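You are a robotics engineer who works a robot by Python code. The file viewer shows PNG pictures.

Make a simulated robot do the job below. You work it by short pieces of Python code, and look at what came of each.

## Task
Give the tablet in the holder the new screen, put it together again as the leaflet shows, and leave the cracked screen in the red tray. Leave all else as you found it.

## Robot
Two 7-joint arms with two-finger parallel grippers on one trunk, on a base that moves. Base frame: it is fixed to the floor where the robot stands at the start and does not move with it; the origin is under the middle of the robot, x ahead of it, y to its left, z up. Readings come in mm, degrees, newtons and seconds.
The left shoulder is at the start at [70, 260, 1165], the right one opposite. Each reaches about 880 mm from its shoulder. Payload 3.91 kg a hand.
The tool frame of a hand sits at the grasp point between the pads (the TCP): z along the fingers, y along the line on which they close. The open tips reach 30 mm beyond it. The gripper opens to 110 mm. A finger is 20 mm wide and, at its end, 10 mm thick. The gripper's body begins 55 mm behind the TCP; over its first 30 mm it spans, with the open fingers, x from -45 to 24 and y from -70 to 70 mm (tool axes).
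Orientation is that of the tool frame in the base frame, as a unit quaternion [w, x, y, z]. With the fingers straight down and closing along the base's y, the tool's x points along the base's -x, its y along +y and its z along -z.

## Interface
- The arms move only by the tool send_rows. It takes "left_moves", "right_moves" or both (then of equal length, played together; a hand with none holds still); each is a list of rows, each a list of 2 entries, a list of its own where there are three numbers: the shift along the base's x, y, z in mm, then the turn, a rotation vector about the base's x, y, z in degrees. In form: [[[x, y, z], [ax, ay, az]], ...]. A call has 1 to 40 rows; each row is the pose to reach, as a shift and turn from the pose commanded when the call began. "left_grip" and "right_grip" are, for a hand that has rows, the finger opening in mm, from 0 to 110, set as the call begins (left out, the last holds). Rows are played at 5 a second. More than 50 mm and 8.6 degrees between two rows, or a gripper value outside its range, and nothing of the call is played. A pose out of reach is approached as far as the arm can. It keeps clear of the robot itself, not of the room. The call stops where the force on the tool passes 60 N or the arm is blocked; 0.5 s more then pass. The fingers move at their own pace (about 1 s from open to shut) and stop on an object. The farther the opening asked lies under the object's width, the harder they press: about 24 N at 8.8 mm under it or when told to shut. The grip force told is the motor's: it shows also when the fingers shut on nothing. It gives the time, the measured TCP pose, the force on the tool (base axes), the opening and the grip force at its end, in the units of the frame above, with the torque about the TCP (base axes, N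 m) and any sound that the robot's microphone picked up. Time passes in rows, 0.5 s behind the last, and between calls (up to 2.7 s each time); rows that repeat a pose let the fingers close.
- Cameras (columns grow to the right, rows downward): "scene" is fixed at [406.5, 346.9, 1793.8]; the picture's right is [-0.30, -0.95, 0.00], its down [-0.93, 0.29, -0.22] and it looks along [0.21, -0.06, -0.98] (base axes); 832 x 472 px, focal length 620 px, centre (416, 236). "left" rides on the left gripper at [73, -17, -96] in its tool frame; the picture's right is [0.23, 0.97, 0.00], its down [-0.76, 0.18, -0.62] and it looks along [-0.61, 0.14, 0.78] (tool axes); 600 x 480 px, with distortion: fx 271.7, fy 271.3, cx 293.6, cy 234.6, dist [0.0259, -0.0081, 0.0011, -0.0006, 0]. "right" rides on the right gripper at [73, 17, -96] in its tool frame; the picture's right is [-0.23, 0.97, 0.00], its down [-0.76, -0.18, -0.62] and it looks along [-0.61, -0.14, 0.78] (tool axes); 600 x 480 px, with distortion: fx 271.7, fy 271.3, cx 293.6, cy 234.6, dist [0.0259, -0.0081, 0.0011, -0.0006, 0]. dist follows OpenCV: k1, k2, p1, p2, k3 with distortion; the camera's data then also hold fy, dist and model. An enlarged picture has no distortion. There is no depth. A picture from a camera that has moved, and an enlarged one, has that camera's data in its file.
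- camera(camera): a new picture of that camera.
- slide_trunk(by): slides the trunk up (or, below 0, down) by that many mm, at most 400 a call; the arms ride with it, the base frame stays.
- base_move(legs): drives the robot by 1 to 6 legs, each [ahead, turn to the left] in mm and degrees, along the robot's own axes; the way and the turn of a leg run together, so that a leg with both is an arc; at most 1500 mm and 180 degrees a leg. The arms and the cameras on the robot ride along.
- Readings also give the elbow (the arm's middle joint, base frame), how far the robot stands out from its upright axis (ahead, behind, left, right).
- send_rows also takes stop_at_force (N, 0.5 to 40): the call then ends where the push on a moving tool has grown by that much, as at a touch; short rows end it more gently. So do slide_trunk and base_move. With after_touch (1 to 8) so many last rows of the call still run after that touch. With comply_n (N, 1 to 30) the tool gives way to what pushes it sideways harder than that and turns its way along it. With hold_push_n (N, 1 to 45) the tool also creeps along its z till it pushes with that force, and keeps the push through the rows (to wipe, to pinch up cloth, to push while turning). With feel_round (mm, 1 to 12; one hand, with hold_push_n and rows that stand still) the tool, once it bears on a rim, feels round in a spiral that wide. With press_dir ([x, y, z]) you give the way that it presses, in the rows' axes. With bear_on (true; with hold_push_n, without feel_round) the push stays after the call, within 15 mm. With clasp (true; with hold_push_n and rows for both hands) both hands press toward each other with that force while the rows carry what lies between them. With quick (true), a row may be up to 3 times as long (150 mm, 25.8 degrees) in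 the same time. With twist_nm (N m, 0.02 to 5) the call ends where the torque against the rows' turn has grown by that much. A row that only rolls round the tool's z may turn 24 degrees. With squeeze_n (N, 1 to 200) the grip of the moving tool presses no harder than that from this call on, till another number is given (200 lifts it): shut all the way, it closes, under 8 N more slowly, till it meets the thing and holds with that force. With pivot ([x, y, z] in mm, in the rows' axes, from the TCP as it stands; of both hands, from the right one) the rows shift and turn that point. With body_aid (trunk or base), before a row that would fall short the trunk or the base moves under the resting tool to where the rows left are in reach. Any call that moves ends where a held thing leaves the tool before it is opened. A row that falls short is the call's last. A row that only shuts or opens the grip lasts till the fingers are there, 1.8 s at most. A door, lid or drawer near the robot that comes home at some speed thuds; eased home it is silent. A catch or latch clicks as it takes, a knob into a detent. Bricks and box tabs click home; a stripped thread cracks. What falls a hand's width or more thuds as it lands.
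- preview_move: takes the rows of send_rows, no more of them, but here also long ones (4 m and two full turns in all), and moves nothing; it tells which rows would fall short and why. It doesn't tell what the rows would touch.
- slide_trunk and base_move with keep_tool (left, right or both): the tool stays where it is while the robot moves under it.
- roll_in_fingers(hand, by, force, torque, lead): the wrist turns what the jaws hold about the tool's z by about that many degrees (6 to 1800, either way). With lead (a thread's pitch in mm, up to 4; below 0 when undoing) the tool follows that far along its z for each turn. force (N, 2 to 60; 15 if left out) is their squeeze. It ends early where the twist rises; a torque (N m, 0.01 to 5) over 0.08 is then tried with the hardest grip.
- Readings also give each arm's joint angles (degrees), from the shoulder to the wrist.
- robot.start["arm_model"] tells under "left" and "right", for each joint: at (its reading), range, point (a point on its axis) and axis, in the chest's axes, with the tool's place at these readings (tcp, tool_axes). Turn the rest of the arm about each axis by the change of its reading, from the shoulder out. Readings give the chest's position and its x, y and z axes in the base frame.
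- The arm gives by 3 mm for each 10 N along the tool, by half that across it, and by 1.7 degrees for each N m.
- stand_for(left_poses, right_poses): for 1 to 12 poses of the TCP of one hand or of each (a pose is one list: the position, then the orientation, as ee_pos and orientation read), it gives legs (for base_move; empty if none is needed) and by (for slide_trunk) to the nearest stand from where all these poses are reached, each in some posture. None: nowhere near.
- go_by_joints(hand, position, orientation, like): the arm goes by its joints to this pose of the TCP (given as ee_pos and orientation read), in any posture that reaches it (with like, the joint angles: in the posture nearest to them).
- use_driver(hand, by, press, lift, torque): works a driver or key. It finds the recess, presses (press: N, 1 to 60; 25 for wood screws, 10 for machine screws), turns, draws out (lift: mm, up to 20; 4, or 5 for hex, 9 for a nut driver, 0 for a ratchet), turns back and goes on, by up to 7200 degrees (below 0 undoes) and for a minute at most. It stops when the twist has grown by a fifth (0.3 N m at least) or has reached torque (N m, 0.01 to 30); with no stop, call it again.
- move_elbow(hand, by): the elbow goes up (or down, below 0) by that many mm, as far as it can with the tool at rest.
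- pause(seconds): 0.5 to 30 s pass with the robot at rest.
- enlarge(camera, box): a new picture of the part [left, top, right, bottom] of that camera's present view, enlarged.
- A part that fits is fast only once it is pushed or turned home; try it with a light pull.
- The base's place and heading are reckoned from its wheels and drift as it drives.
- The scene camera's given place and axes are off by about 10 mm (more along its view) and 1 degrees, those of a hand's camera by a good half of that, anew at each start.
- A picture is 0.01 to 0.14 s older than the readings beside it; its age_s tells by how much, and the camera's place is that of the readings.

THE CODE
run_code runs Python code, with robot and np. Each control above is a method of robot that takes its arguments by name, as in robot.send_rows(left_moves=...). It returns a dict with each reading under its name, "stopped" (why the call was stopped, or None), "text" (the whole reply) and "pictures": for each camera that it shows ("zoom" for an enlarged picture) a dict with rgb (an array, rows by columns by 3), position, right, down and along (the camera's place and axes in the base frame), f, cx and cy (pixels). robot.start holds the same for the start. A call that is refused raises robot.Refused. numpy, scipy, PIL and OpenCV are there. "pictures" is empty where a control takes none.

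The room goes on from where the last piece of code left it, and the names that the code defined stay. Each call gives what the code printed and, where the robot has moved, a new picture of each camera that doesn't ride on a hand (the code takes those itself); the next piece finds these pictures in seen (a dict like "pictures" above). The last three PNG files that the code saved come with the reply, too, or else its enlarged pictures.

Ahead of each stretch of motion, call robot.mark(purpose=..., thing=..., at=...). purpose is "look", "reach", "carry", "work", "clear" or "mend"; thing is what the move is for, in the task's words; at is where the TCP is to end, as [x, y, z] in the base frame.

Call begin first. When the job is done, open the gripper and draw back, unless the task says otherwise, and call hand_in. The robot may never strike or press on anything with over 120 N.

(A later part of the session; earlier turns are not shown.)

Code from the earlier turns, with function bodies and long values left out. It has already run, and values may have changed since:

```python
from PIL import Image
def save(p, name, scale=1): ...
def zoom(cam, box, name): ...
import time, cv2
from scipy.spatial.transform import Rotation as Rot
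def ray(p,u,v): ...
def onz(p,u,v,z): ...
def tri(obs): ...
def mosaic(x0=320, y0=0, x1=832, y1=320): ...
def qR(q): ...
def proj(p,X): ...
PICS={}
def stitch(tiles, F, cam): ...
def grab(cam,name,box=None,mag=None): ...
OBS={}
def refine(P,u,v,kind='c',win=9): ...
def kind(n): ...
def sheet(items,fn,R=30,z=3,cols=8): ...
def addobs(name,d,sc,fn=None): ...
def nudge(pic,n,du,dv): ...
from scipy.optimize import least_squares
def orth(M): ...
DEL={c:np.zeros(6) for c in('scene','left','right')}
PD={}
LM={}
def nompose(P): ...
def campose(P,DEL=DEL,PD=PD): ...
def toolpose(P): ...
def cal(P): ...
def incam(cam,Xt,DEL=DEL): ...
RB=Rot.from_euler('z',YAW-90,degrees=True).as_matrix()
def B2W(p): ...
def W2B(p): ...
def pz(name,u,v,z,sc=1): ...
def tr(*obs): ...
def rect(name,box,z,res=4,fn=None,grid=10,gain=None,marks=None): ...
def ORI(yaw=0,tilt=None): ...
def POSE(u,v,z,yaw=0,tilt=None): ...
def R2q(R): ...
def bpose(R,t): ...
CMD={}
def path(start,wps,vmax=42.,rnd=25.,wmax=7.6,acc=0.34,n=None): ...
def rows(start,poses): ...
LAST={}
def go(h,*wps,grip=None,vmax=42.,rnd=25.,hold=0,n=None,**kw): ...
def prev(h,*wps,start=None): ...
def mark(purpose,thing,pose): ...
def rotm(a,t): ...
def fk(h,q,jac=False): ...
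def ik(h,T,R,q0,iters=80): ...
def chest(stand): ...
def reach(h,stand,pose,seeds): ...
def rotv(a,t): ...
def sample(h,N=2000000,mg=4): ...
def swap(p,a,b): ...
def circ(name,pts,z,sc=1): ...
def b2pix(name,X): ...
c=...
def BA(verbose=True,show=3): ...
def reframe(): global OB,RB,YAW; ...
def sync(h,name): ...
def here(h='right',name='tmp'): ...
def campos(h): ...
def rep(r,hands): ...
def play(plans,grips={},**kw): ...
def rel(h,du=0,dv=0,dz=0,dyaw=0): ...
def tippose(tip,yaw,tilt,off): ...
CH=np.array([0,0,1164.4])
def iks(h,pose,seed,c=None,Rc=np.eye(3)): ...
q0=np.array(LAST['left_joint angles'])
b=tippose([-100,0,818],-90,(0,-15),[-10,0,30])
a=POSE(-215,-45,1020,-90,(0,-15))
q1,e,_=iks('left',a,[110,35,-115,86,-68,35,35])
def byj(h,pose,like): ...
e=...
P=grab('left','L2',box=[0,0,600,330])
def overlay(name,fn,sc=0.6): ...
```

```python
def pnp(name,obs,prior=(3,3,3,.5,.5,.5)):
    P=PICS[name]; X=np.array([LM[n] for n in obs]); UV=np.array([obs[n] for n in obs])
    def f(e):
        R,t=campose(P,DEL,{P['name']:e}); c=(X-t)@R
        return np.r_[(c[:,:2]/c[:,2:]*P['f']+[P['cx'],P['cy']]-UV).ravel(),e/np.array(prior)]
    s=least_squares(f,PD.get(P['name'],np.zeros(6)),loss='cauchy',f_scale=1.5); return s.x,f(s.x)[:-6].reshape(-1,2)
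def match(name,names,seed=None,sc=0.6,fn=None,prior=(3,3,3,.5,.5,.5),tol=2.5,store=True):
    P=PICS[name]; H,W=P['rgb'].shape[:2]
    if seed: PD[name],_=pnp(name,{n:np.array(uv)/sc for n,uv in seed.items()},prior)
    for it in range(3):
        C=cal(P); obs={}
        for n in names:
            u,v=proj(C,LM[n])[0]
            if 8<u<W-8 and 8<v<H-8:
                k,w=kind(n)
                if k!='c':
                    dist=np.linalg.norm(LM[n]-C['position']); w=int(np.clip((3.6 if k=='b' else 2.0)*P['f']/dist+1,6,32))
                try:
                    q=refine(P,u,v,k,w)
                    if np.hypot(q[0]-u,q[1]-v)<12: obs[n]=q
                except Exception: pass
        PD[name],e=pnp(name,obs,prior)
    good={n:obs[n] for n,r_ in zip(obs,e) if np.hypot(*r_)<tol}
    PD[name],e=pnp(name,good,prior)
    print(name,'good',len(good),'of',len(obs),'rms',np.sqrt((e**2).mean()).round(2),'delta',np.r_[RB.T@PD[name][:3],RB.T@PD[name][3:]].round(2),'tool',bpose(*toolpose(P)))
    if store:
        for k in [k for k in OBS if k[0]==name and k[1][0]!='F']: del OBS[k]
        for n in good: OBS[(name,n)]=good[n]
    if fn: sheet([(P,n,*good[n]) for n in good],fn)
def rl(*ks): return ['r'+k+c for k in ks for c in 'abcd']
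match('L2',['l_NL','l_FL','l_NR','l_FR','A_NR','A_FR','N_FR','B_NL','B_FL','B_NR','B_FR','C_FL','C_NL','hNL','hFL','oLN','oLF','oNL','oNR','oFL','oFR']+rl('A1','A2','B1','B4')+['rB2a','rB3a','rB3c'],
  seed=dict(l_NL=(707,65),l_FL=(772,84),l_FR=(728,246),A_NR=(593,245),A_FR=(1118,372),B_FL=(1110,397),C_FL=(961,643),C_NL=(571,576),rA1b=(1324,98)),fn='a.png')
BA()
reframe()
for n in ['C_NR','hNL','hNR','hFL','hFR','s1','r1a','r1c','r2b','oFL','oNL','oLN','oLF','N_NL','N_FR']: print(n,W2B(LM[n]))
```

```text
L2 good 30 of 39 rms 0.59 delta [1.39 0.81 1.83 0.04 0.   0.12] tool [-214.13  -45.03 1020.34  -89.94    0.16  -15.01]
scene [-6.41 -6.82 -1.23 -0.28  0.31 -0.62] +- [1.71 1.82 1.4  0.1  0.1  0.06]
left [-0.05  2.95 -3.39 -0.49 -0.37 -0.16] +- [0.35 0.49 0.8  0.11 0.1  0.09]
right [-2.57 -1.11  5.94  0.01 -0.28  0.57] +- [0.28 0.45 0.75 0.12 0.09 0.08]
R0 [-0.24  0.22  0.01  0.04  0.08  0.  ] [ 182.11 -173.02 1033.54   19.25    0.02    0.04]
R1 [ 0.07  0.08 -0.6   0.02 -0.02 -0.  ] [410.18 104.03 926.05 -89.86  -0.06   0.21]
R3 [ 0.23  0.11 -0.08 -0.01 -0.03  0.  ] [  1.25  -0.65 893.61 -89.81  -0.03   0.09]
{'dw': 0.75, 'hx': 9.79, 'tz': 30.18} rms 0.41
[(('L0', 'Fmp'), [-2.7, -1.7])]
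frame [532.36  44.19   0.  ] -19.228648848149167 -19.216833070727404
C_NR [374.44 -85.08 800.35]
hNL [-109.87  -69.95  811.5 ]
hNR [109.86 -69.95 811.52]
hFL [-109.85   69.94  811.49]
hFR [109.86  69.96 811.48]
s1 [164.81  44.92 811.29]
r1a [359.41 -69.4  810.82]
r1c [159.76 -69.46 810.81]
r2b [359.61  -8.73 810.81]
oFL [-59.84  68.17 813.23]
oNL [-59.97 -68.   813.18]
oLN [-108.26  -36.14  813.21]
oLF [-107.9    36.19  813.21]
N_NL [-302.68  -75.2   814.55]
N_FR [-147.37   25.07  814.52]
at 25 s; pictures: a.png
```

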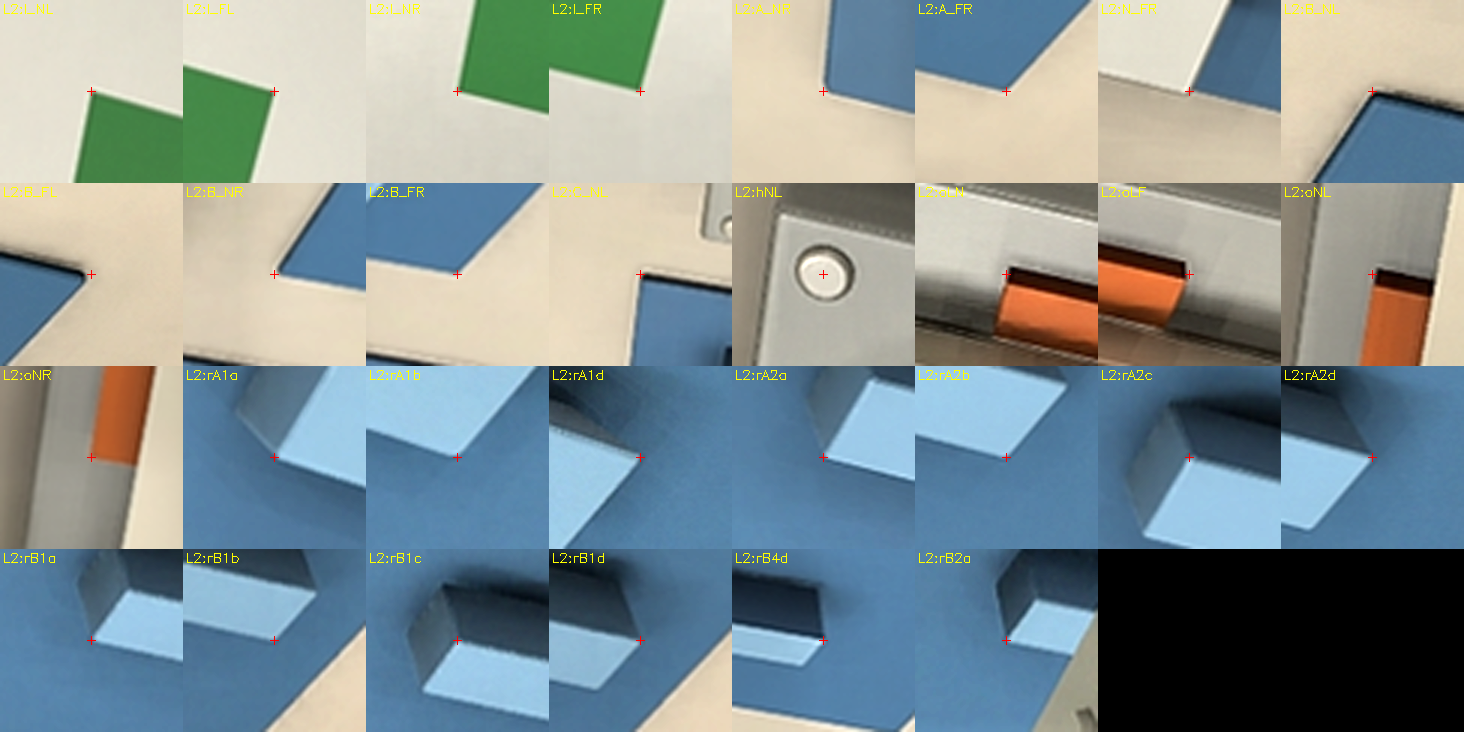

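```python
sync('left','L2')
def LP(u,z): return tippose([u,0,z],-90,(0,-20),[-10,0,30])
prev('left',LP(-125,880),LP(-112,828),LP(-100,817.5))
mark('reach','tablet frame, to hold it down',LP(-101,817.5))
r=go('left',LP(-125,880),LP(-110,826),grip=78,vmax=35)
P=grab('left','L3',box=[0,0,600,330]); P['w']=LAST['left_grip_width']; overlay('L3','a.png')
R,t=toolpose(P); print('corner',W2B(t+R@[-10,0,30]))
```

```text
every row is in reach
left at [-129.82    0.04  848.17  -90.15   -0.39  -19.63] cmd [-129.66   -0.    850.77  -90.     -0.    -20.  ] F [-0.7 -0.9  0. ] T [-0.01  0.01 -0.01] w 77.7 gf 0.0
  t 26.8 stopped:  []
corner [-110.33   -0.18  823.27]
at 27 s; pictures: scene, a.png
```

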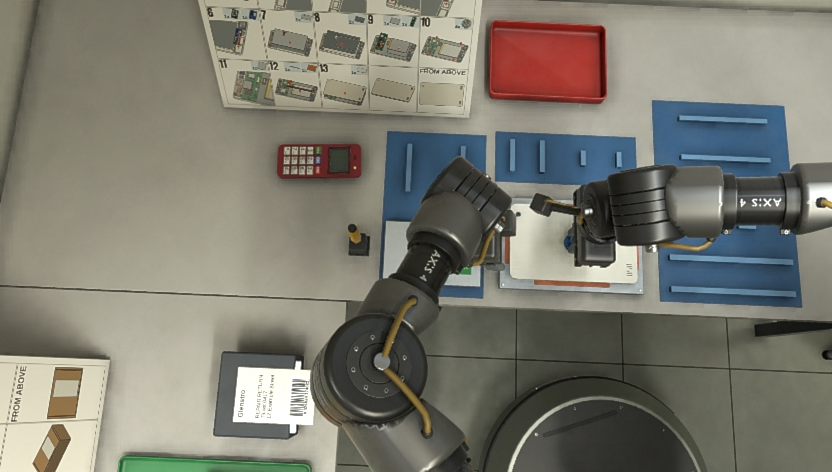

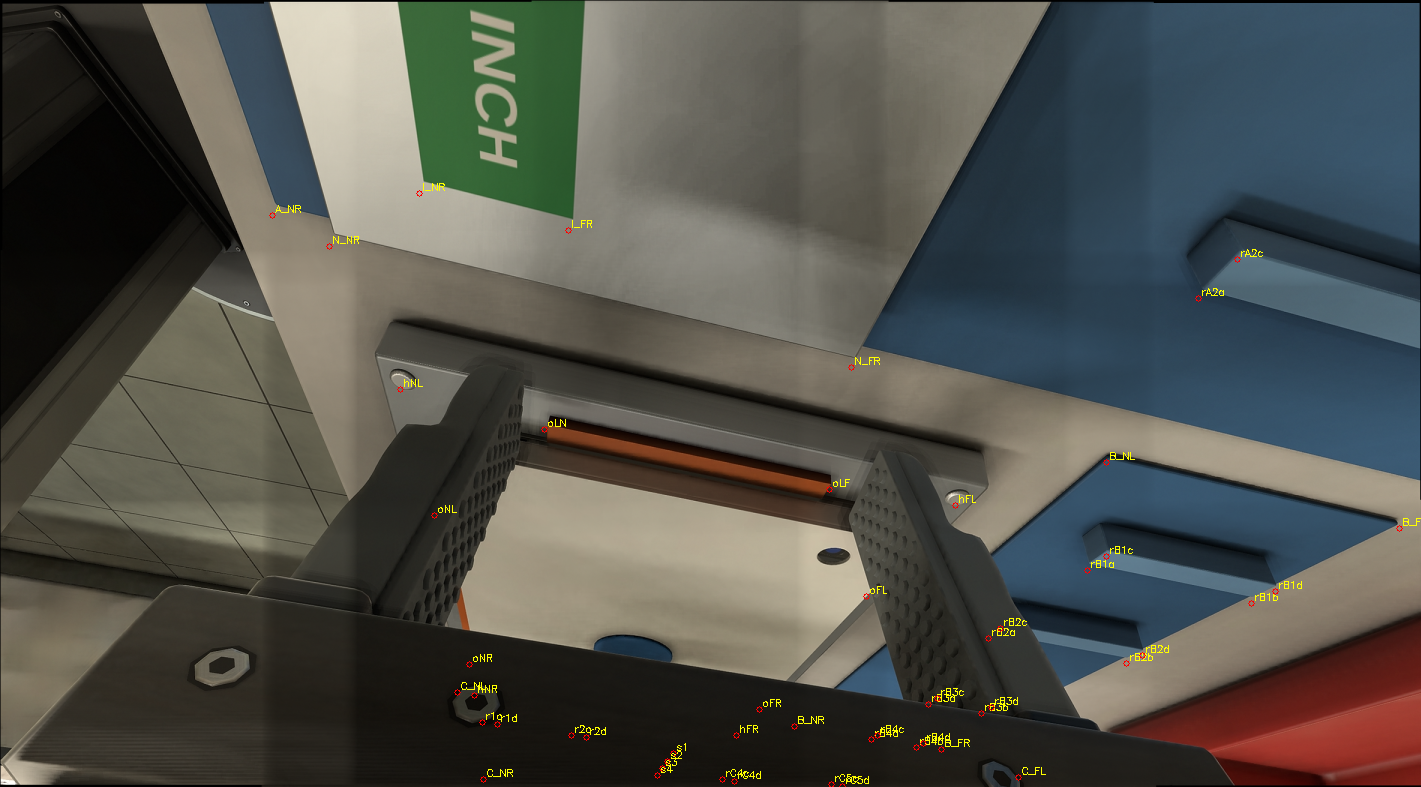

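```python
match('L3',['l_NR','l_FR','A_NR','N_FR','N_NR','B_NL','B_FL','hNL','hFL','oLN','oLF','rA2a','rA2c','rB2b','rB2d']+rl('B1'),
  seed=dict(l_NR=(424,181),l_FR=(573,219),N_NR=(334,233),N_FR=(855,357),B_NL=(1110,456),B_FL=(1399,521),rA2a=(1200,290),rB1b=(1252,598)),fn='b.png')
R,t=toolpose(PICS['L3']); print('corner',W2B(t+R@[-10,0,30]))
im=PICS['L3']['rgb'][620:980,800:1500]; Image.fromarray(np.clip(im*2.0,0,255).astype(np.uint8)).resize((1400,720),Image.LANCZOS).save('a.png')
print(LAST['left_ee_pos'],bpose(qR(LAST['left_orientation']),LAST['left_ee_pos']))
```

```text
L3 good 12 of 19 rms 0.85 delta [ 0.81 -0.74  1.42  0.05 -0.2   0.21] tool [-128.85   -0.29  849.94  -89.95   -0.27  -19.83]
corner [-109.27   -0.41  825.12]
[575.5, 166.3, 849.7] [-129.51    0.53  849.7   -90.04   -0.37  -19.81]
at 27 s; pictures: b.png, a.png
```

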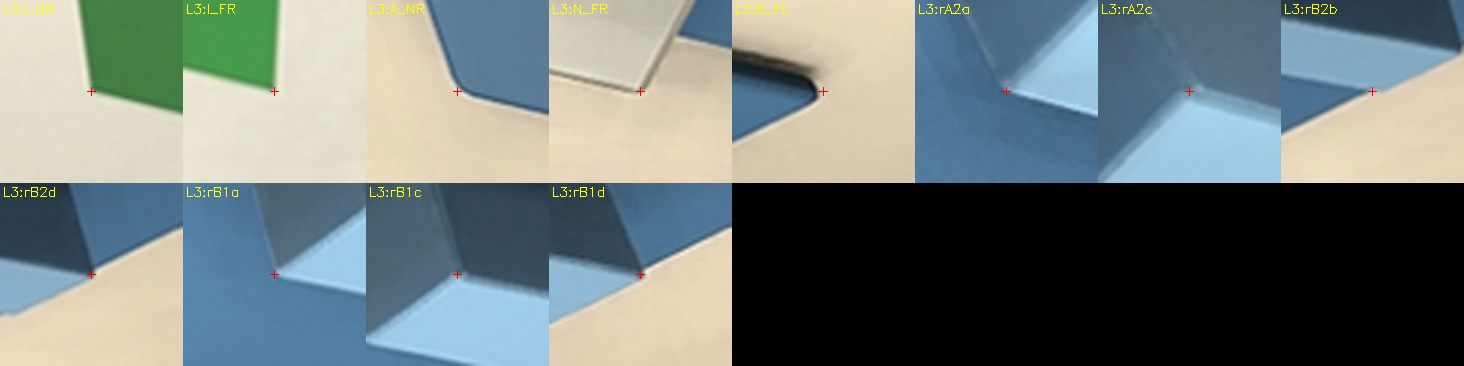

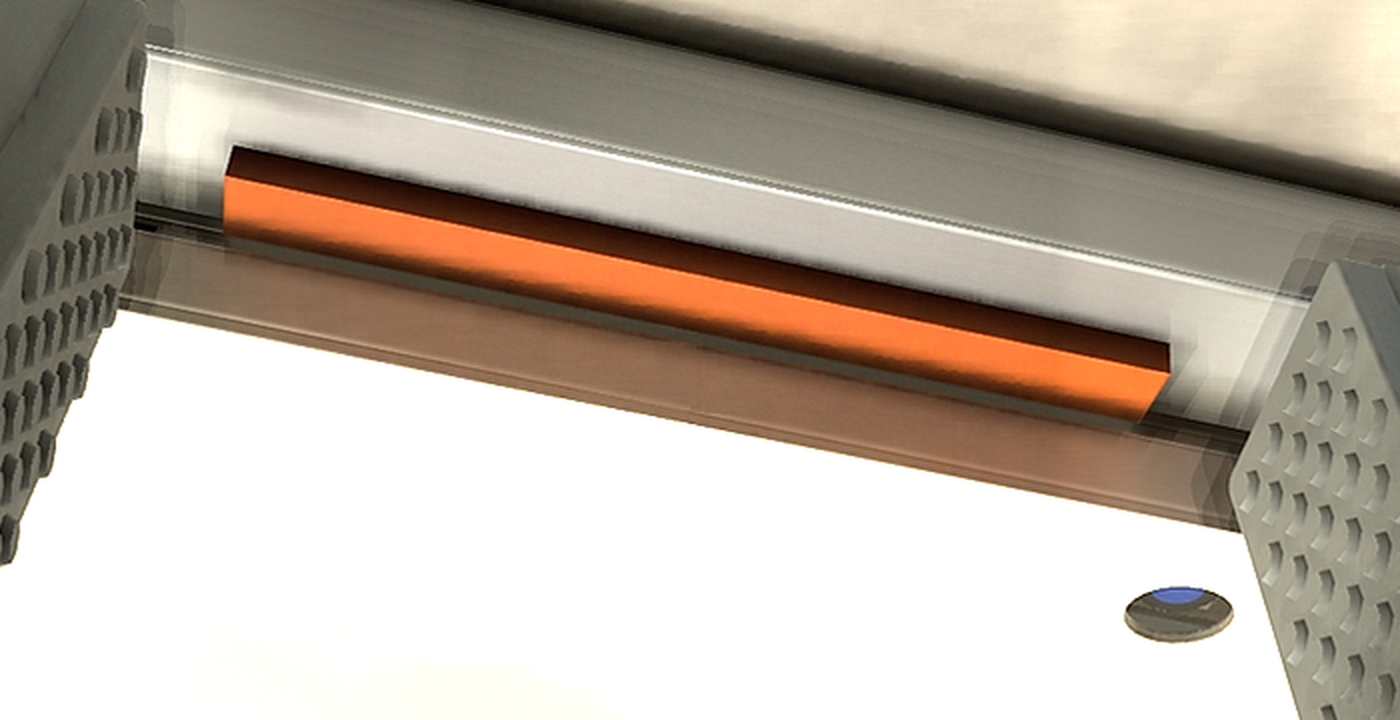

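```python
sync('left','L3')
mark('work','tablet frame, to hold it down',LP(-101,817.3))
pl=path(CMD['left'],[LP(-106.5,819),LP(-102.5,817.8)],8,3); pr=path(CMD['right'],[rel('right',dz=-1.0)],8)
r=play({'left':pl,'right':pr})
d=RB@np.array([1,0,-0.15]); d/=np.linalg.norm(d)
r=go('left',CMD['left'],hold=7,hold_push_n=20,press_dir=d.tolist(),bear_on=True)
print(r['text'][-600:]); print(np.array(r['right_ft_force'])@RB)
z=zoom('left',[190,130,430,290],'a.png')
```

```text
left at [-122.57    2.02  841.61  -90.15    0.25  -20.13] cmd [-122.16   -0.    842.57  -90.     -0.    -20.  ] F [ 0.1  0.  -0.1] T [0.01 0.01 0.01] w 77.7 gf 0.1
right at [ -0.54   0.82 863.86 -89.86  -0.15   0.14] cmd [ -0.14   0.47 861.46 -90.01  -0.     0.  ] F [-1.  -0.   0.8] T [-0.03  0.02  0.01] w 16.4 gf 22.9
  t 27.8 stopped:  []
left at [-120.7    -0.08  842.08  -90.06    0.04  -18.89] cmd [-120.7    -0.08  842.08  -90.     -0.    -20.  ] F [-20.7   0.8   1.9] T [-0.08  0.5  -0.26] w 77.6 gf 0.0
  t 29.6 stopped:  []
[0.001, 0.815, 0.579, -0.003]
right_ft_force: [-1.5, -2.7, 3.6]
right_mean force: [-1.76, -2.4, 3.57]
right_ft_torque: [-0.1, 0.09, 0.0]
right_grip_width: 16.4
right_gripper_force: 24.0
right_joint angles: [97.5, -11.0, -114.1, 70.7, -68.3, 15.3, -77.9]
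right_elbow: [433.7, -161.6, 1205.2]
left joints allow a turn about the tool's z of: [230.0, -140.0]
trunk travel left (down, up): [-676.0, 264.0]
robot x, y, heading: [3.0, -1.6, 0.2]
stands out: [649.0, 284.0, 469.0, 325.0]
chest position: [-0.2, 3.0, 1167.4]
chest axes: [[1.0, 0.0002, -0.0003], [-0.0002, 1.0, -0.0022], [0.0003, 0.0022, 1.0]]
[ 3.04 -0.53  3.6 ]
at 30 s; pictures: scene, a.png
```

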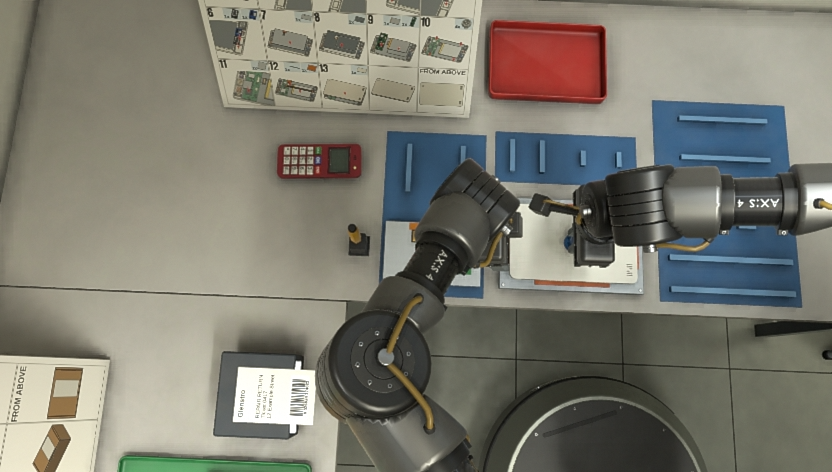

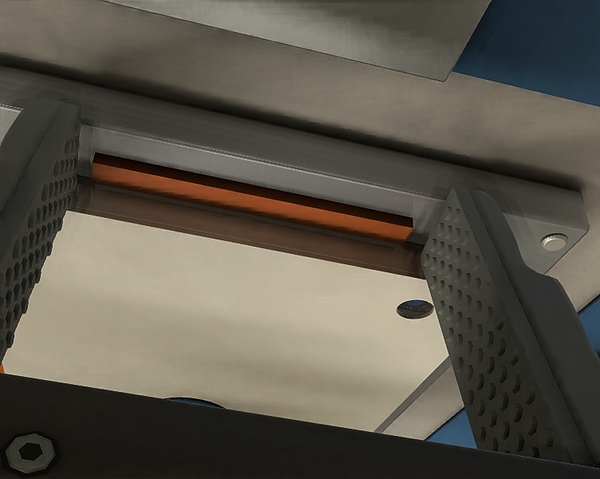

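```python
mark('work','back cover',rel('right',dz=14))
for k in range(2):
    r=go('right',rel('right',du=0.5,dz=3.5),vmax=2)
    print('   left F',(np.array(r['left_ft_force'])@RB).round(1))
    F=r['right_ft_force'][2]
z=zoom('left',[190,130,430,290],'a.png')
```

```text
right at [ -0.19   0.65 862.57 -89.86  -0.08  -0.2 ] cmd [  0.36   0.47 864.96 -90.01  -0.     0.  ] F [ 1.4 -0.  -3.3] T [-0.03 -0.14  0.02] w 16.4 gf 23.9
  t 30.5 stopped:  []
   left F [-20.9  -1.1   2.9]
right at [ -1.07   0.42 864.99 -89.92  -0.15  -0.12] cmd [  0.86   0.47 868.46 -90.01  -0.     0.  ] F [ 2.1 -0.4 -6.5] T [ 0.06 -0.05  0.02] w 16.4 gf 24.0
  t 31.4 stopped:  []
   left F [-18.4  -0.4   3.8]
at 31 s; pictures: scene, a.png
```

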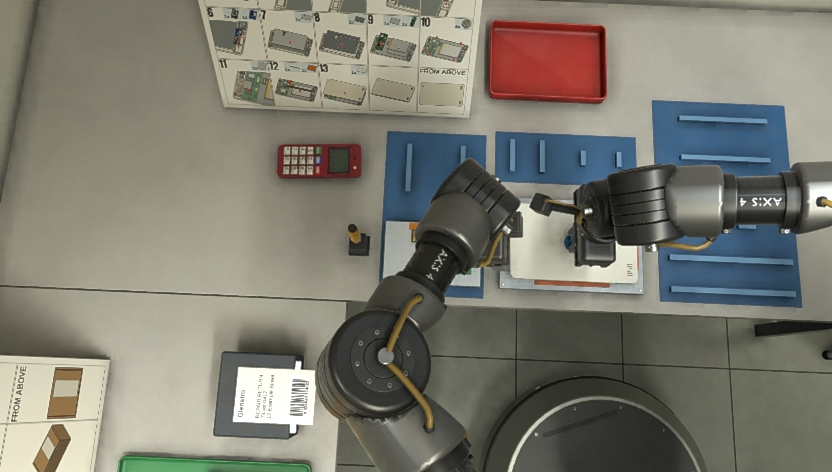

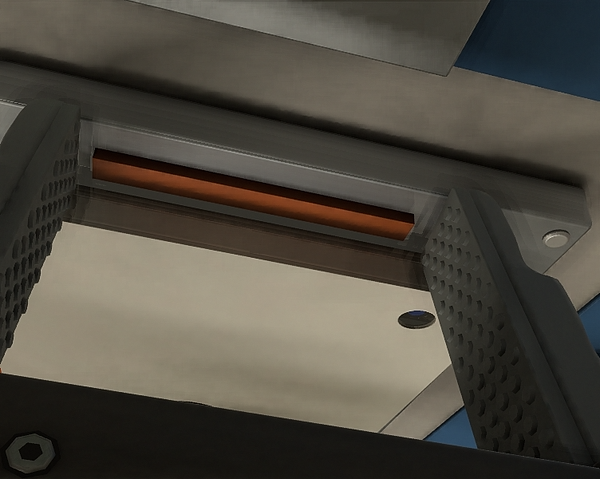

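```python
z=zoom('scene',[515,230,655,309],'a.png')
z=zoom('left',[300,170,400,250],'b.png')
z=zoom('right',[340,160,480,300],'c.png')
print(r['text'][-900:])
```

```text
eft_orientation: [0.096, 0.804, 0.572, -0.135]
left_ft_force: [5.7, 17.5, 3.8]
left_still pressing with: 20
left_ft_torque: [0.42, -0.1, -0.21]
left_grip_width: 77.7
left_gripper_force: 0.1
left_joint angles: [92.8, 23.8, -111.6, 81.2, -57.7, 20.2, 41.4]
left_elbow: [425.8, 385.9, 1175.0]
right_ee_pos: [532.9, 44.4, 864.9]
right_orientation: [0.0, 0.814, 0.58, -0.002]
right_ft_force: [-1.1, -1.8, -6.5]
right_ft_torque: [-0.07, -0.04, 0.02]
right_grip_width: 16.4
right_gripper_force: 24.0
right_joint angles: [97.8, -10.6, -113.8, 71.4, -68.3, 15.2, -77.6]
right_elbow: [435.2, -161.5, 1204.4]
right joints allow a turn about the tool's z of: [250.0, -120.0]
trunk travel left (down, up): [-676.0, 264.0]
robot x, y, heading: [3.0, -1.6, 0.2]
stands out: [649.0, 284.0, 470.0, 324.0]
chest position: [1.8, 2.4, 1167.8]
chest axes: [[1.0, 0.0, -0.0011], [0.0, 1.0, -0.0022], [0.0011, 0.0022, 1.0]]
at 31 s; pictures: a.png, b.png, c.png
```

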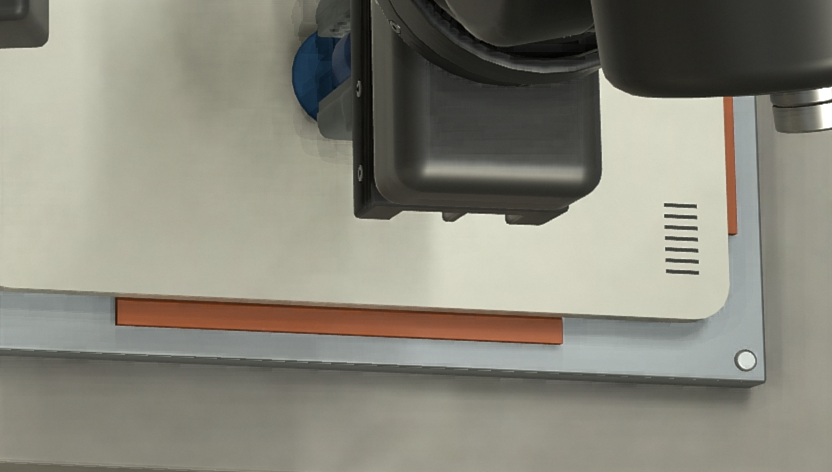

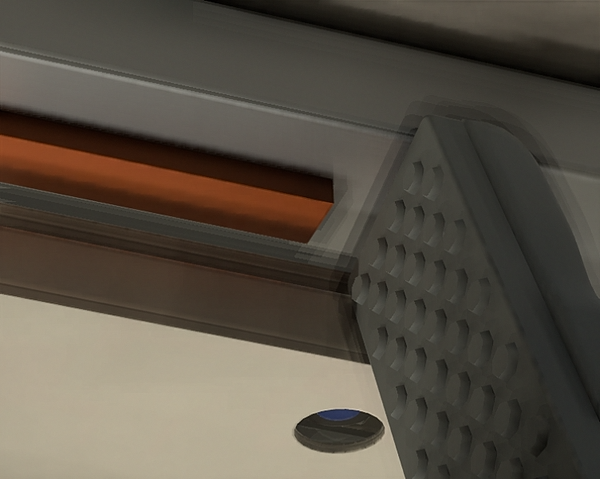

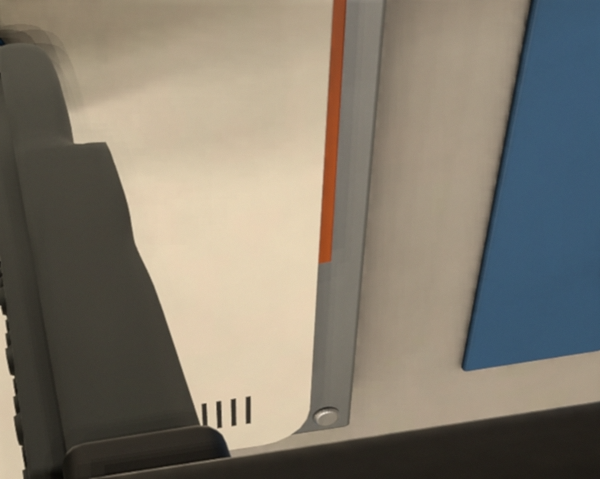

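```python
P=grab('right','R4',box=[0,0,600,300]); P['w']=16.4
match('R4',['B_NR','B_FR','hFR','oFR','oNR','oNL']+rl('B3','B4'),seed=None)
overlay('R4','a.png')
grab('scene','S4',box=[490,190,650,305]); save(PICS['S4'],'b.png',1.2)
```

```text
R4 good 8 of 12 rms 0.59 delta [-0.95  0.31 -0.24 -0.04 -0.21 -0.2 ] tool [ -1.73   0.4  865.03 -90.12  -0.2   -0.33]
at 31 s; pictures: a.png, b.png
```

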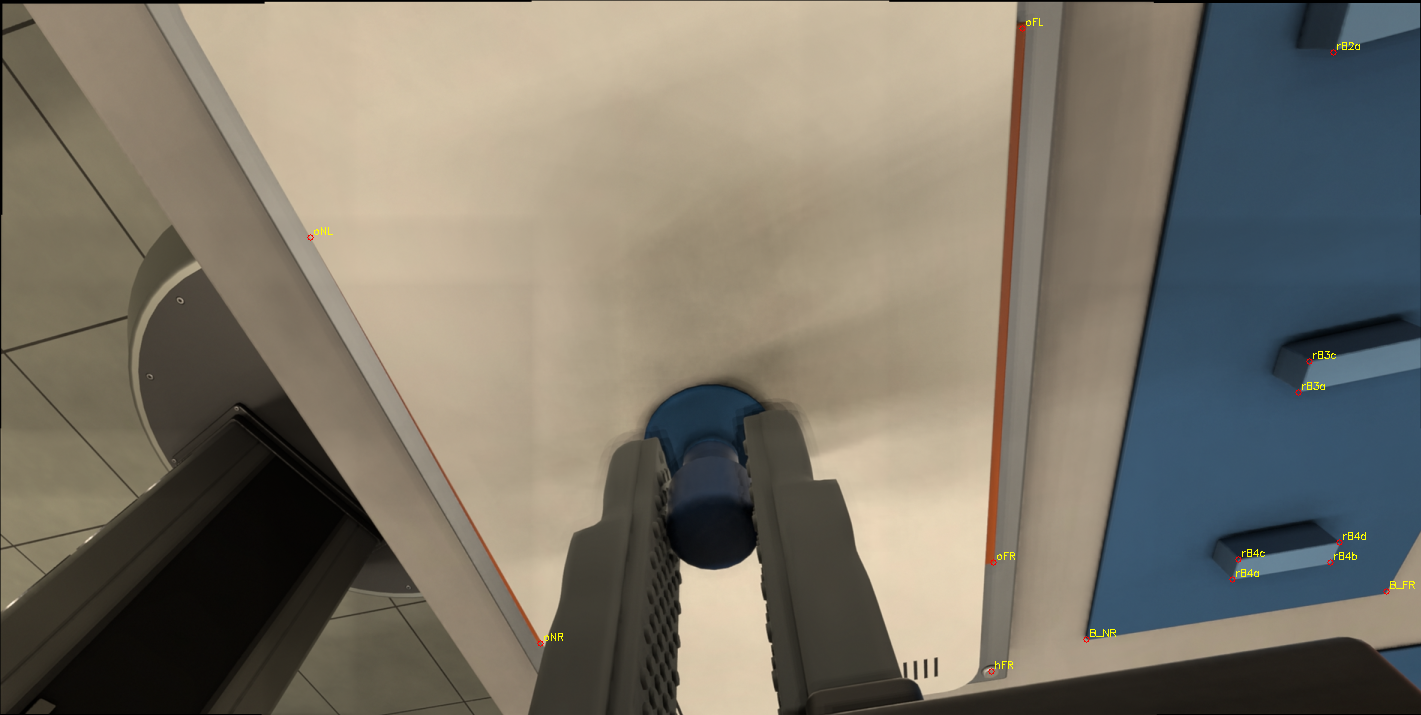

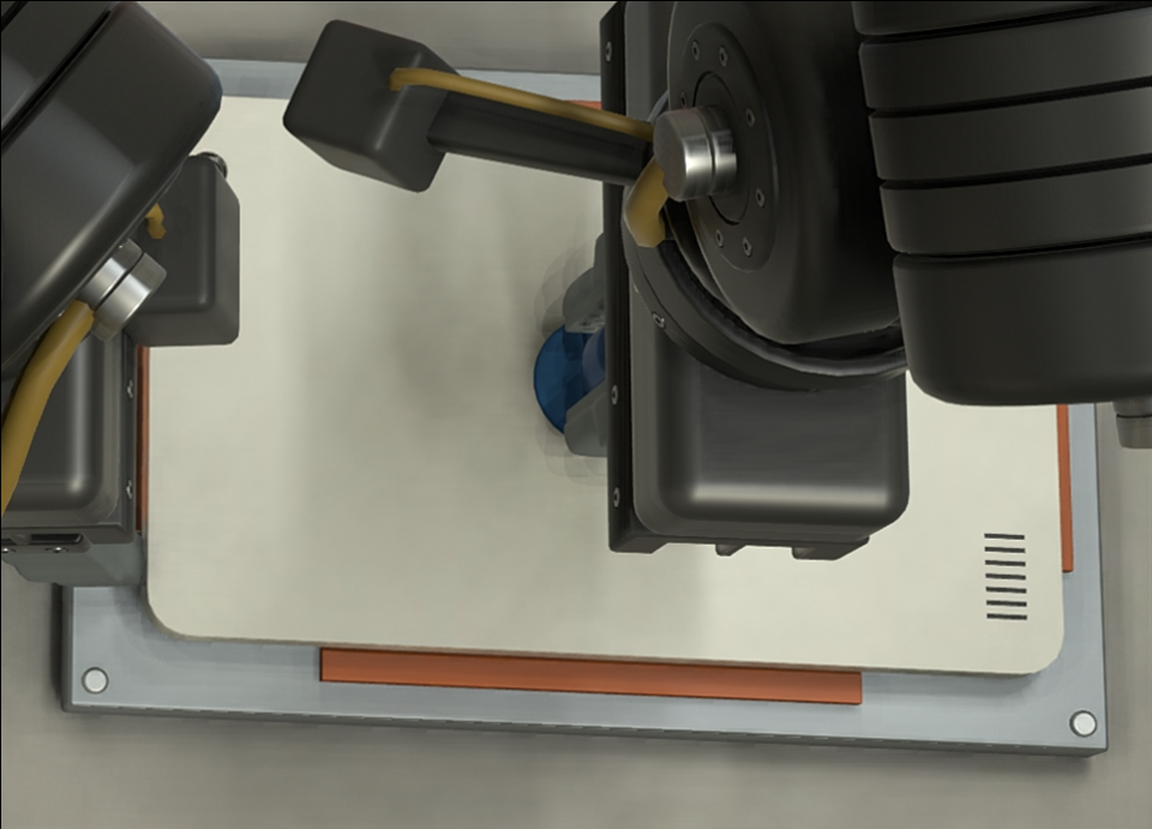

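```python
def shift(a,b,box,z,res=6):
    A=rect(a,box,z,res).mean(-1).astype(np.float32);B=rect(b,box,z,res).mean(-1).astype(np.float32)
    hp=lambda x:x-cv2.GaussianBlur(x,(0,0),6)
    M=np.eye(2,3,dtype=np.float32)
    cc,M=cv2.findTransformECC(cv2.GaussianBlur(hp(A),(0,0),1.5),cv2.GaussianBlur(hp(B),(0,0),1.5),M,cv2.MOTION_TRANSLATION)
    return round(cc,2),np.array([M[0,2]/res,-M[1,2]/res])
print('slots',shift('S0','S4',(80,-55,96,-25),823))
print('holder',shift('S0','S4',(104,-76,116,-64),811))
print('NL corner',shift('S0','S4',(-104,-64,-86,-52),823))
c=W2B(cal(PICS['S0'])['position']); print(c,(np.array([90,-40])-c[:2])/(c[2]-823),(np.array([-98,-58])-c[:2])/(c[2]-823))
a=rect('S0',(-115,-78,-75,-45),823,14);b=rect('S4',(-115,-78,-75,-45),823,14);c_=rect('S0',(75,-78,115,-20),823,14);d=rect('S4',(75,-78,115,-20),823,14)
Image.fromarray(np.vstack([np.hstack([a,b]),np.hstack([c_,d])])).save('a.png')
```

```text
slots (1.0, array([0.77, 0.45], dtype=float32))
holder (0.99, array([-0.01,  0.01], dtype=float32))
Traceback (most recent call last):
  File "code44", line 10, in <module>
    print('NL corner',shift('S0','S4',(-104,-64,-86,-52),823))
                      ~~~~~^^^^^^^^^^^^^^^^^^^^^^^^^^^^^^^^^^
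  File "code44", line 6, in shift
    cc,M=cv2.findTransformECC(cv2.GaussianBlur(hp(A),(0,0),1.5),cv2.GaussianBlur(hp(B),(0,0),1.5),M,cv2.MOTION_TRANSLATION)
         ~~~~~~~~~~~~~~~~~~~~^^^^^^^^^^^^^^^^^^^^^^^^^^^^^^^^^^^^^^^^^^^^^^^^^^^^^^^^^^^^^^^^^^^^^^^^^^^^^^^^^^^^^^^^^^^^^^
cv2.error: OpenCV(4.12.0) /io/opencv/modules/video/src/ecc.cpp:589: error: (-7:Iterations do not converge) The algorithm stopped before its convergence. The correlation is going to be minimized. Images may be uncorrelated or non-overlapped in function 'findTransformECC'
at 31 s; pictures: none, as the robot has not moved
```

```python
mark('mend','tablet back into the holder',rel('right',dz=-7.5))
r=go('right',rel('right',du=-1,dz=-7.5),vmax=4)
print('   left F',(np.array(r['left_ft_force'])@RB).round(1))
p=LP(-122,835); mark('clear','tablet frame',p)
r=go('left',rel('left',du=-10,dz=2),p,vmax=12,rnd=4)
print('   right F',(np.array(r['right_ft_force'])@RB).round(1))
grab('scene','S5',box=[490,230,650,305]); print('slots',shift('S0','S5',(80,-55,96,-25),823))
z=zoom('left',[190,130,430,290],'a.png')
```

```text
right at [ -1.16   0.45 864.99 -89.96  -0.12  -0.2 ] cmd [ -0.14   0.47 860.96 -90.01  -0.     0.  ] F [ 6.6 -1.  10.1] T [-0.12 -0.2  -0.01] w 16.4 gf 24.0
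  t 32.4 stopped:  []
   left F [-19.6   2.1   1.7]
left at [-132.22   -0.25  858.63  -90.04    0.21  -19.98] cmd [-141.66   -0.    859.77  -90.     -0.    -20.  ] F [-0.4  0.4 -0.3] T [0.01 0.04 0.01] w 77.7 gf 0.1
  t 33.8 stopped:  []
   right F [ 1.3 -0.6  3.1]
slots (1.0, array([0.39, 0.37], dtype=float32))
at 34 s; pictures: scene, a.png
```

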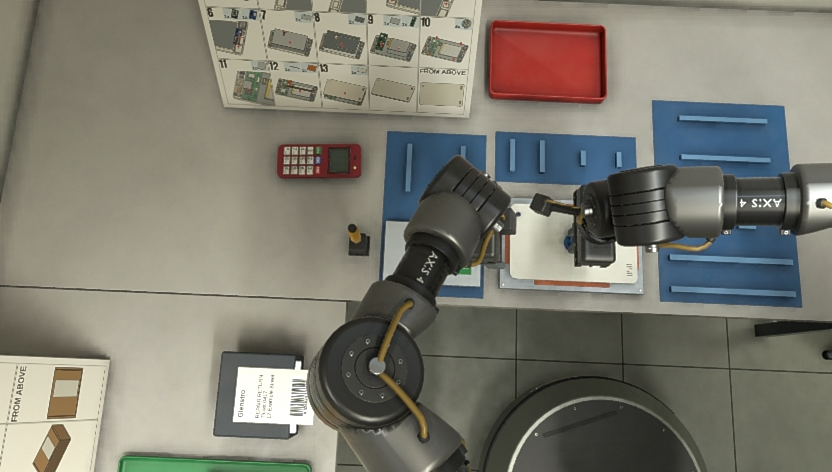

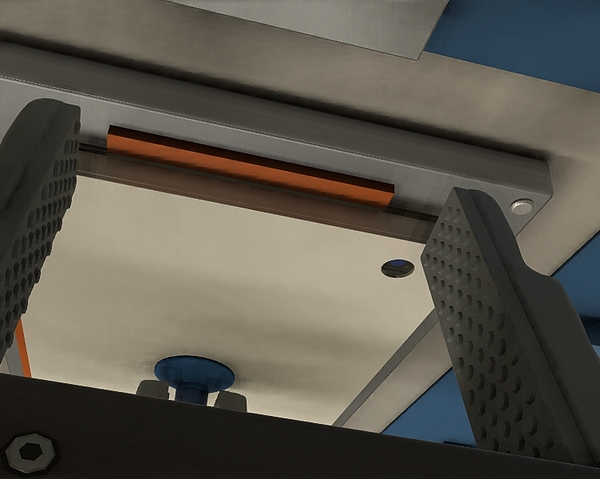

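```python
CMD['left']=(CMD['left'][0]+RB@np.array([9.6,0,0]),CMD['left'][1])
CUPZ=39.5
def lean(h,au=0,av=0,dz=0,piv=(0,0,CUPZ),base=None,du=0,dv=0):
    t,R=base or CMD[h]; c=t+R@np.array(piv,float); D=Rot.from_rotvec(np.radians(RB@np.array([au,av,0.]))).as_matrix()
    return (c+D@(t-c)+RB@np.array([du,dv,dz],float),D@R)
B0=CMD['right']
mark('work','suction cup, peel it off the cover',lean('right',6))
for a in(2,4):
    r=go('right',lean('right',a,base=B0),n=3)
    z=zoom('left',[230,215,330,295],'a%d.png'%a)
```

```text
right at [ -1.28  -0.21 863.31 -90.3    1.98  -0.42] cmd [ -0.14  -0.91 860.94 -90.01   2.    -0.  ] F [1.6 0.  5. ] T [-0.04 -0.11 -0.03] w 16.4 gf 24.5
  t 34.6 stopped:  []
right at [ -1.11  -1.88 864.45 -90.35   4.2   -0.11] cmd [ -0.14  -2.28 860.86 -90.01   4.    -0.  ] F [-0.1 -0.9  6.4] T [-0.09  0.02  0.  ] w 16.4 gf 23.9
  t 35.5 stopped:  []
at 35 s; pictures: scene, a2.png, a4.png
```

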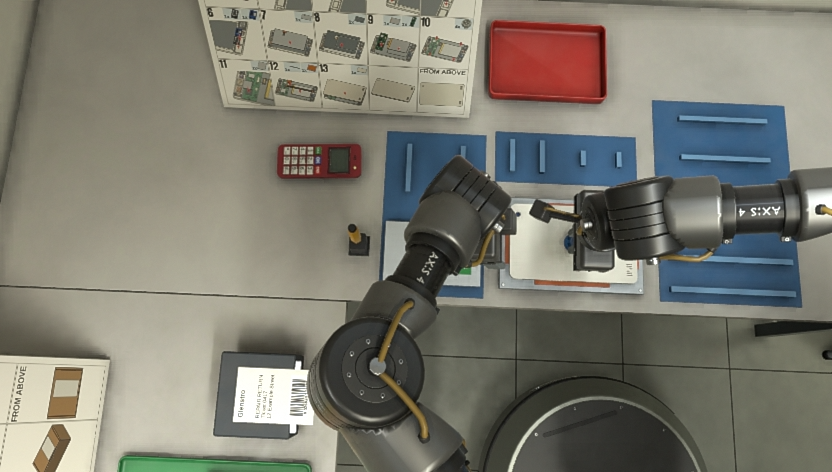

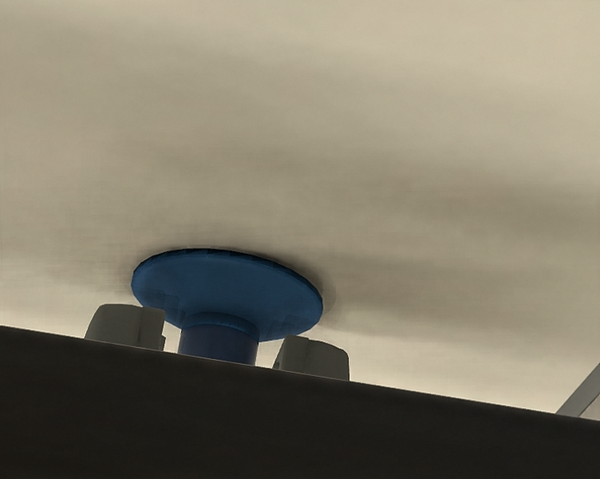

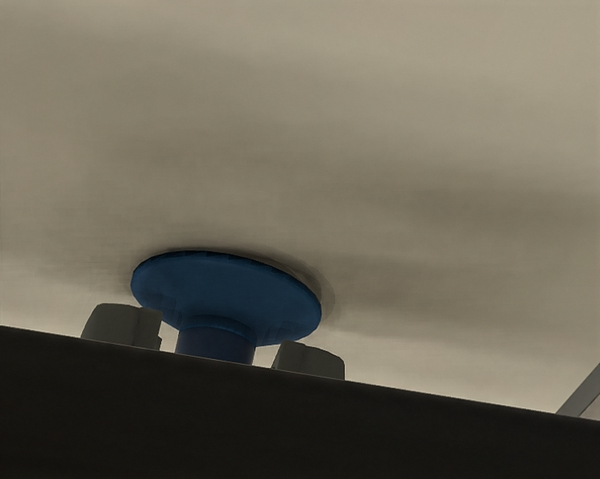

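```python
r=go('right',lean('right',4,dz=7,base=B0),vmax=4,hold=1)
z=zoom('left',[230,215,330,295],'a.png')
```

```text
right at [ -0.46  -1.8  868.18 -90.32   4.24   0.02] cmd [ -0.14  -2.28 867.86 -90.01   4.    -0.  ] F [-2.5  0.6 -3.8] T [-0.03  0.11  0.01] w 16.4 gf 23.7
  t 37.2 stopped:  []
at 37 s; pictures: scene, a.png
```

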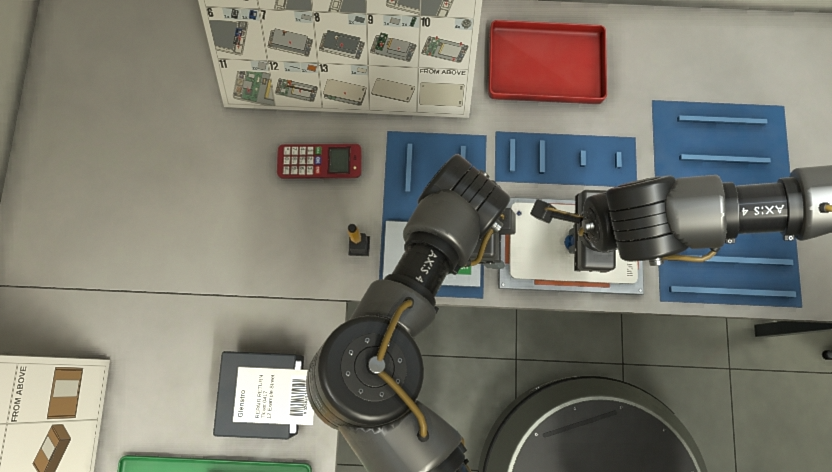

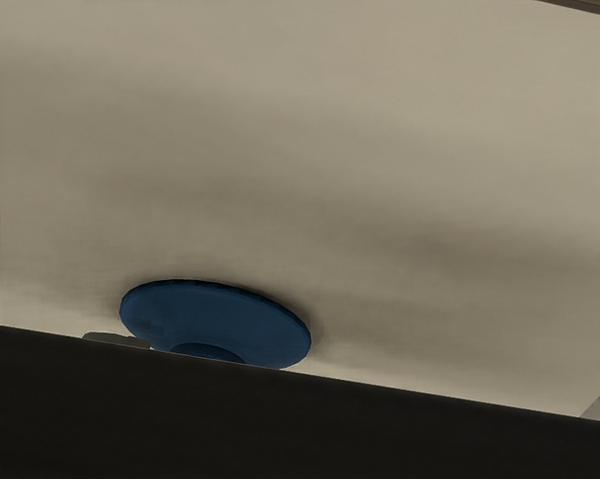

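```python
z=zoom('left',[190,130,430,290],'a.png')
z=zoom('scene',[490,190,650,305],'b.png')
```

```text
at 37 s; pictures: a.png, b.png
```

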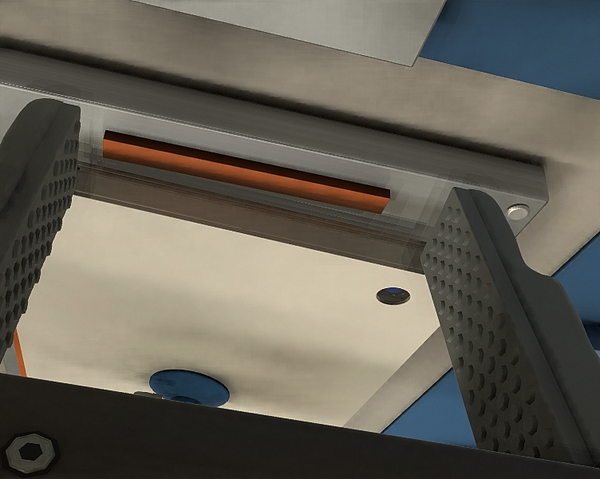

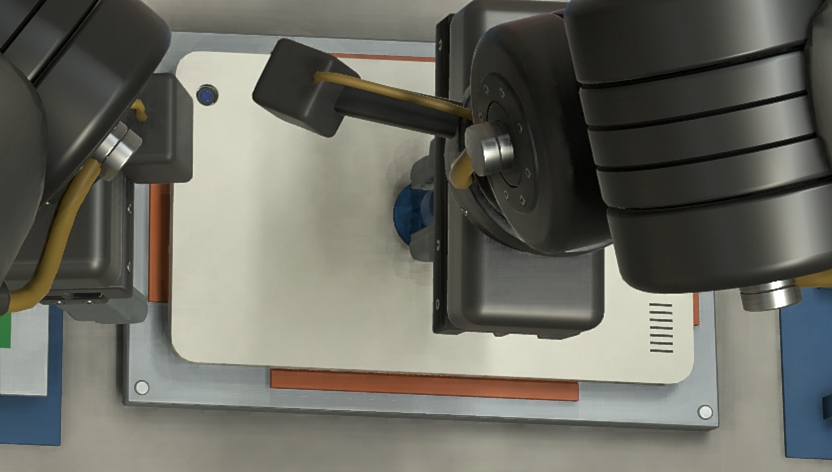

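```python
mark('mend','tablet back into the holder',B0)
pr=path(CMD['right'],[lean('right',2,dz=2,base=B0),B0],3,2)
pl=path(CMD['left'],[LP(-107,822)],8,3)
r=play({'left':pl,'right':pr})
grab('scene','S5',box=[490,230,650,305]); print('slots',shift('S0','S5',(80,-55,96,-25),823))
P=grab('left','L4',box=[100,0,600,300]); P['w']=77.7
match('L4',['l_NR','l_FR','A_NR','N_FR','N_NR','B_NL','B_FL','hNL','hFL','oLN','oLF','rA2a','rA2c','rB2b','rB2d']+rl('B1'))
R,t=toolpose(P); print('corner',W2B(t+R@[-10,0,30])); overlay('L4','a.png')
```

```text
left at [-125.57    0.43  845.53  -90.05    0.14  -20.1 ] cmd [-126.66    0.    846.77  -90.     -0.    -20.  ] F [ 0.1  0.3 -0.5] T [-0.01 -0.01  0.04] w 77.7 gf 0.0
right at [ -0.54   0.28 863.17 -90.3    0.02  -0.06] cmd [ -0.14   0.47 860.96 -90.01   0.     0.  ] F [-2.1  0.8  3.5] T [-0.02  0.1  -0.02] w 16.4 gf 23.4
  t 38.5 stopped:  []
slots (1.0, array([0.43, 0.04], dtype=float32))
L4 good 9 of 19 rms 0.66 delta [ 0.49 -0.18 -0.23  0.12 -0.07  0.12] tool [-125.03    0.59  845.47  -89.96    0.3   -20.18]
corner [-105.3     0.74  820.76]
at 39 s; pictures: scene, a.png
```

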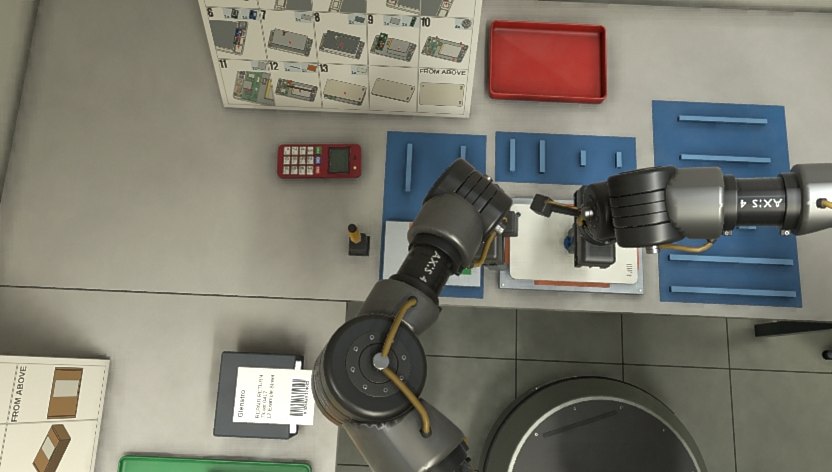

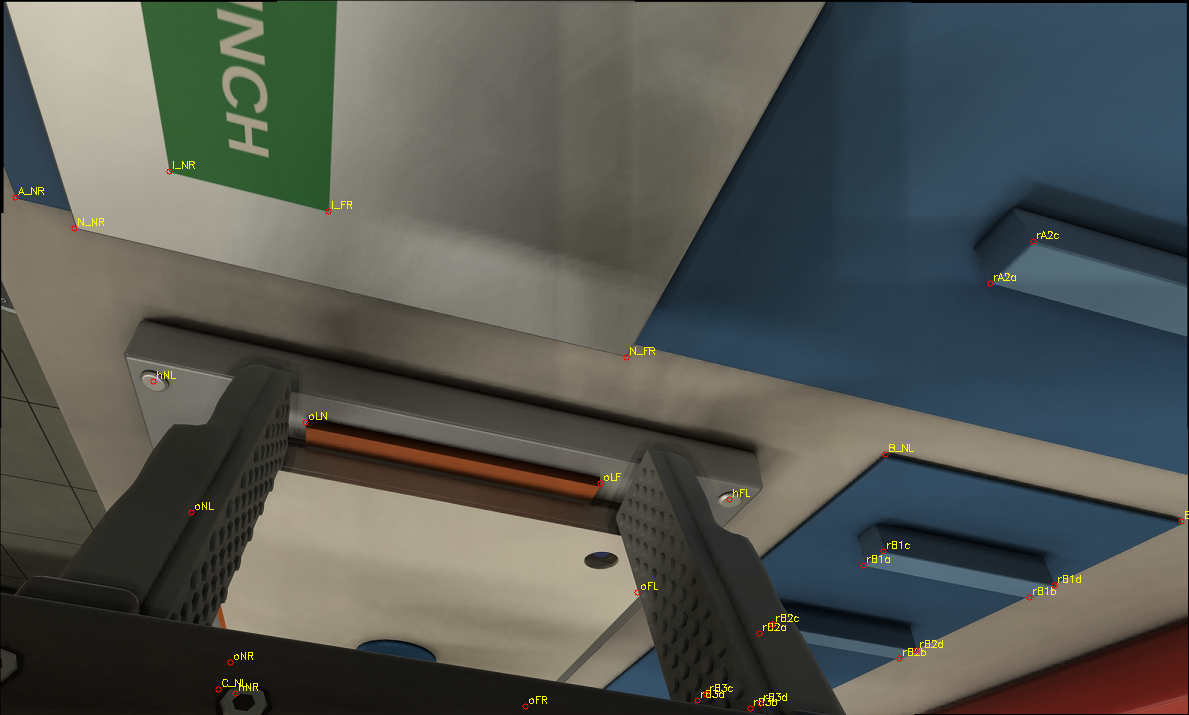

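```python
sync('left','L4')
mark('work','tablet frame, to hold it down',LP(-101,818))
r=go('left',LP(-102.3,818.6),vmax=6)
d=RB@np.array([1,0,-0.12]); d/=np.linalg.norm(d)
r=go('left',CMD['left'],hold=9,hold_push_n=40,press_dir=d.tolist(),bear_on=True)
print('   right F',(np.array(r['right_ft_force'])@RB).round(1),r['chest position'])
z=zoom('left',[190,130,430,290],'a.png')
grab('scene','S5',box=[560,230,650,305]); print('slots',shift('S0','S5',(80,-55,96,-25),823))
```

```text
left at [-123.77    0.1   842.9   -90.05    0.2   -20.08] cmd [-121.96    0.    843.37  -90.     -0.    -20.  ] F [-1.5  0.  -0.8] T [ 0.   -0.01 -0.01] w 77.7 gf 0.2
  t 39.2 stopped:  []
left at [-121.     -0.67  840.73  -89.94    0.01  -17.3 ] cmd [-121.     -0.67  840.73  -90.     -0.    -20.  ] F [-39.4   0.    3.9] T [ 0.    1.03 -0.53] w 77.6 gf 0.2
  t 41.4 stopped:  []
   right F [ 5.5 -1.9  6.5] [1.3, 4.4, 1168.6]
slots (1.0, array([0.56, 0.11], dtype=float32))
at 41 s; pictures: scene, a.png
```

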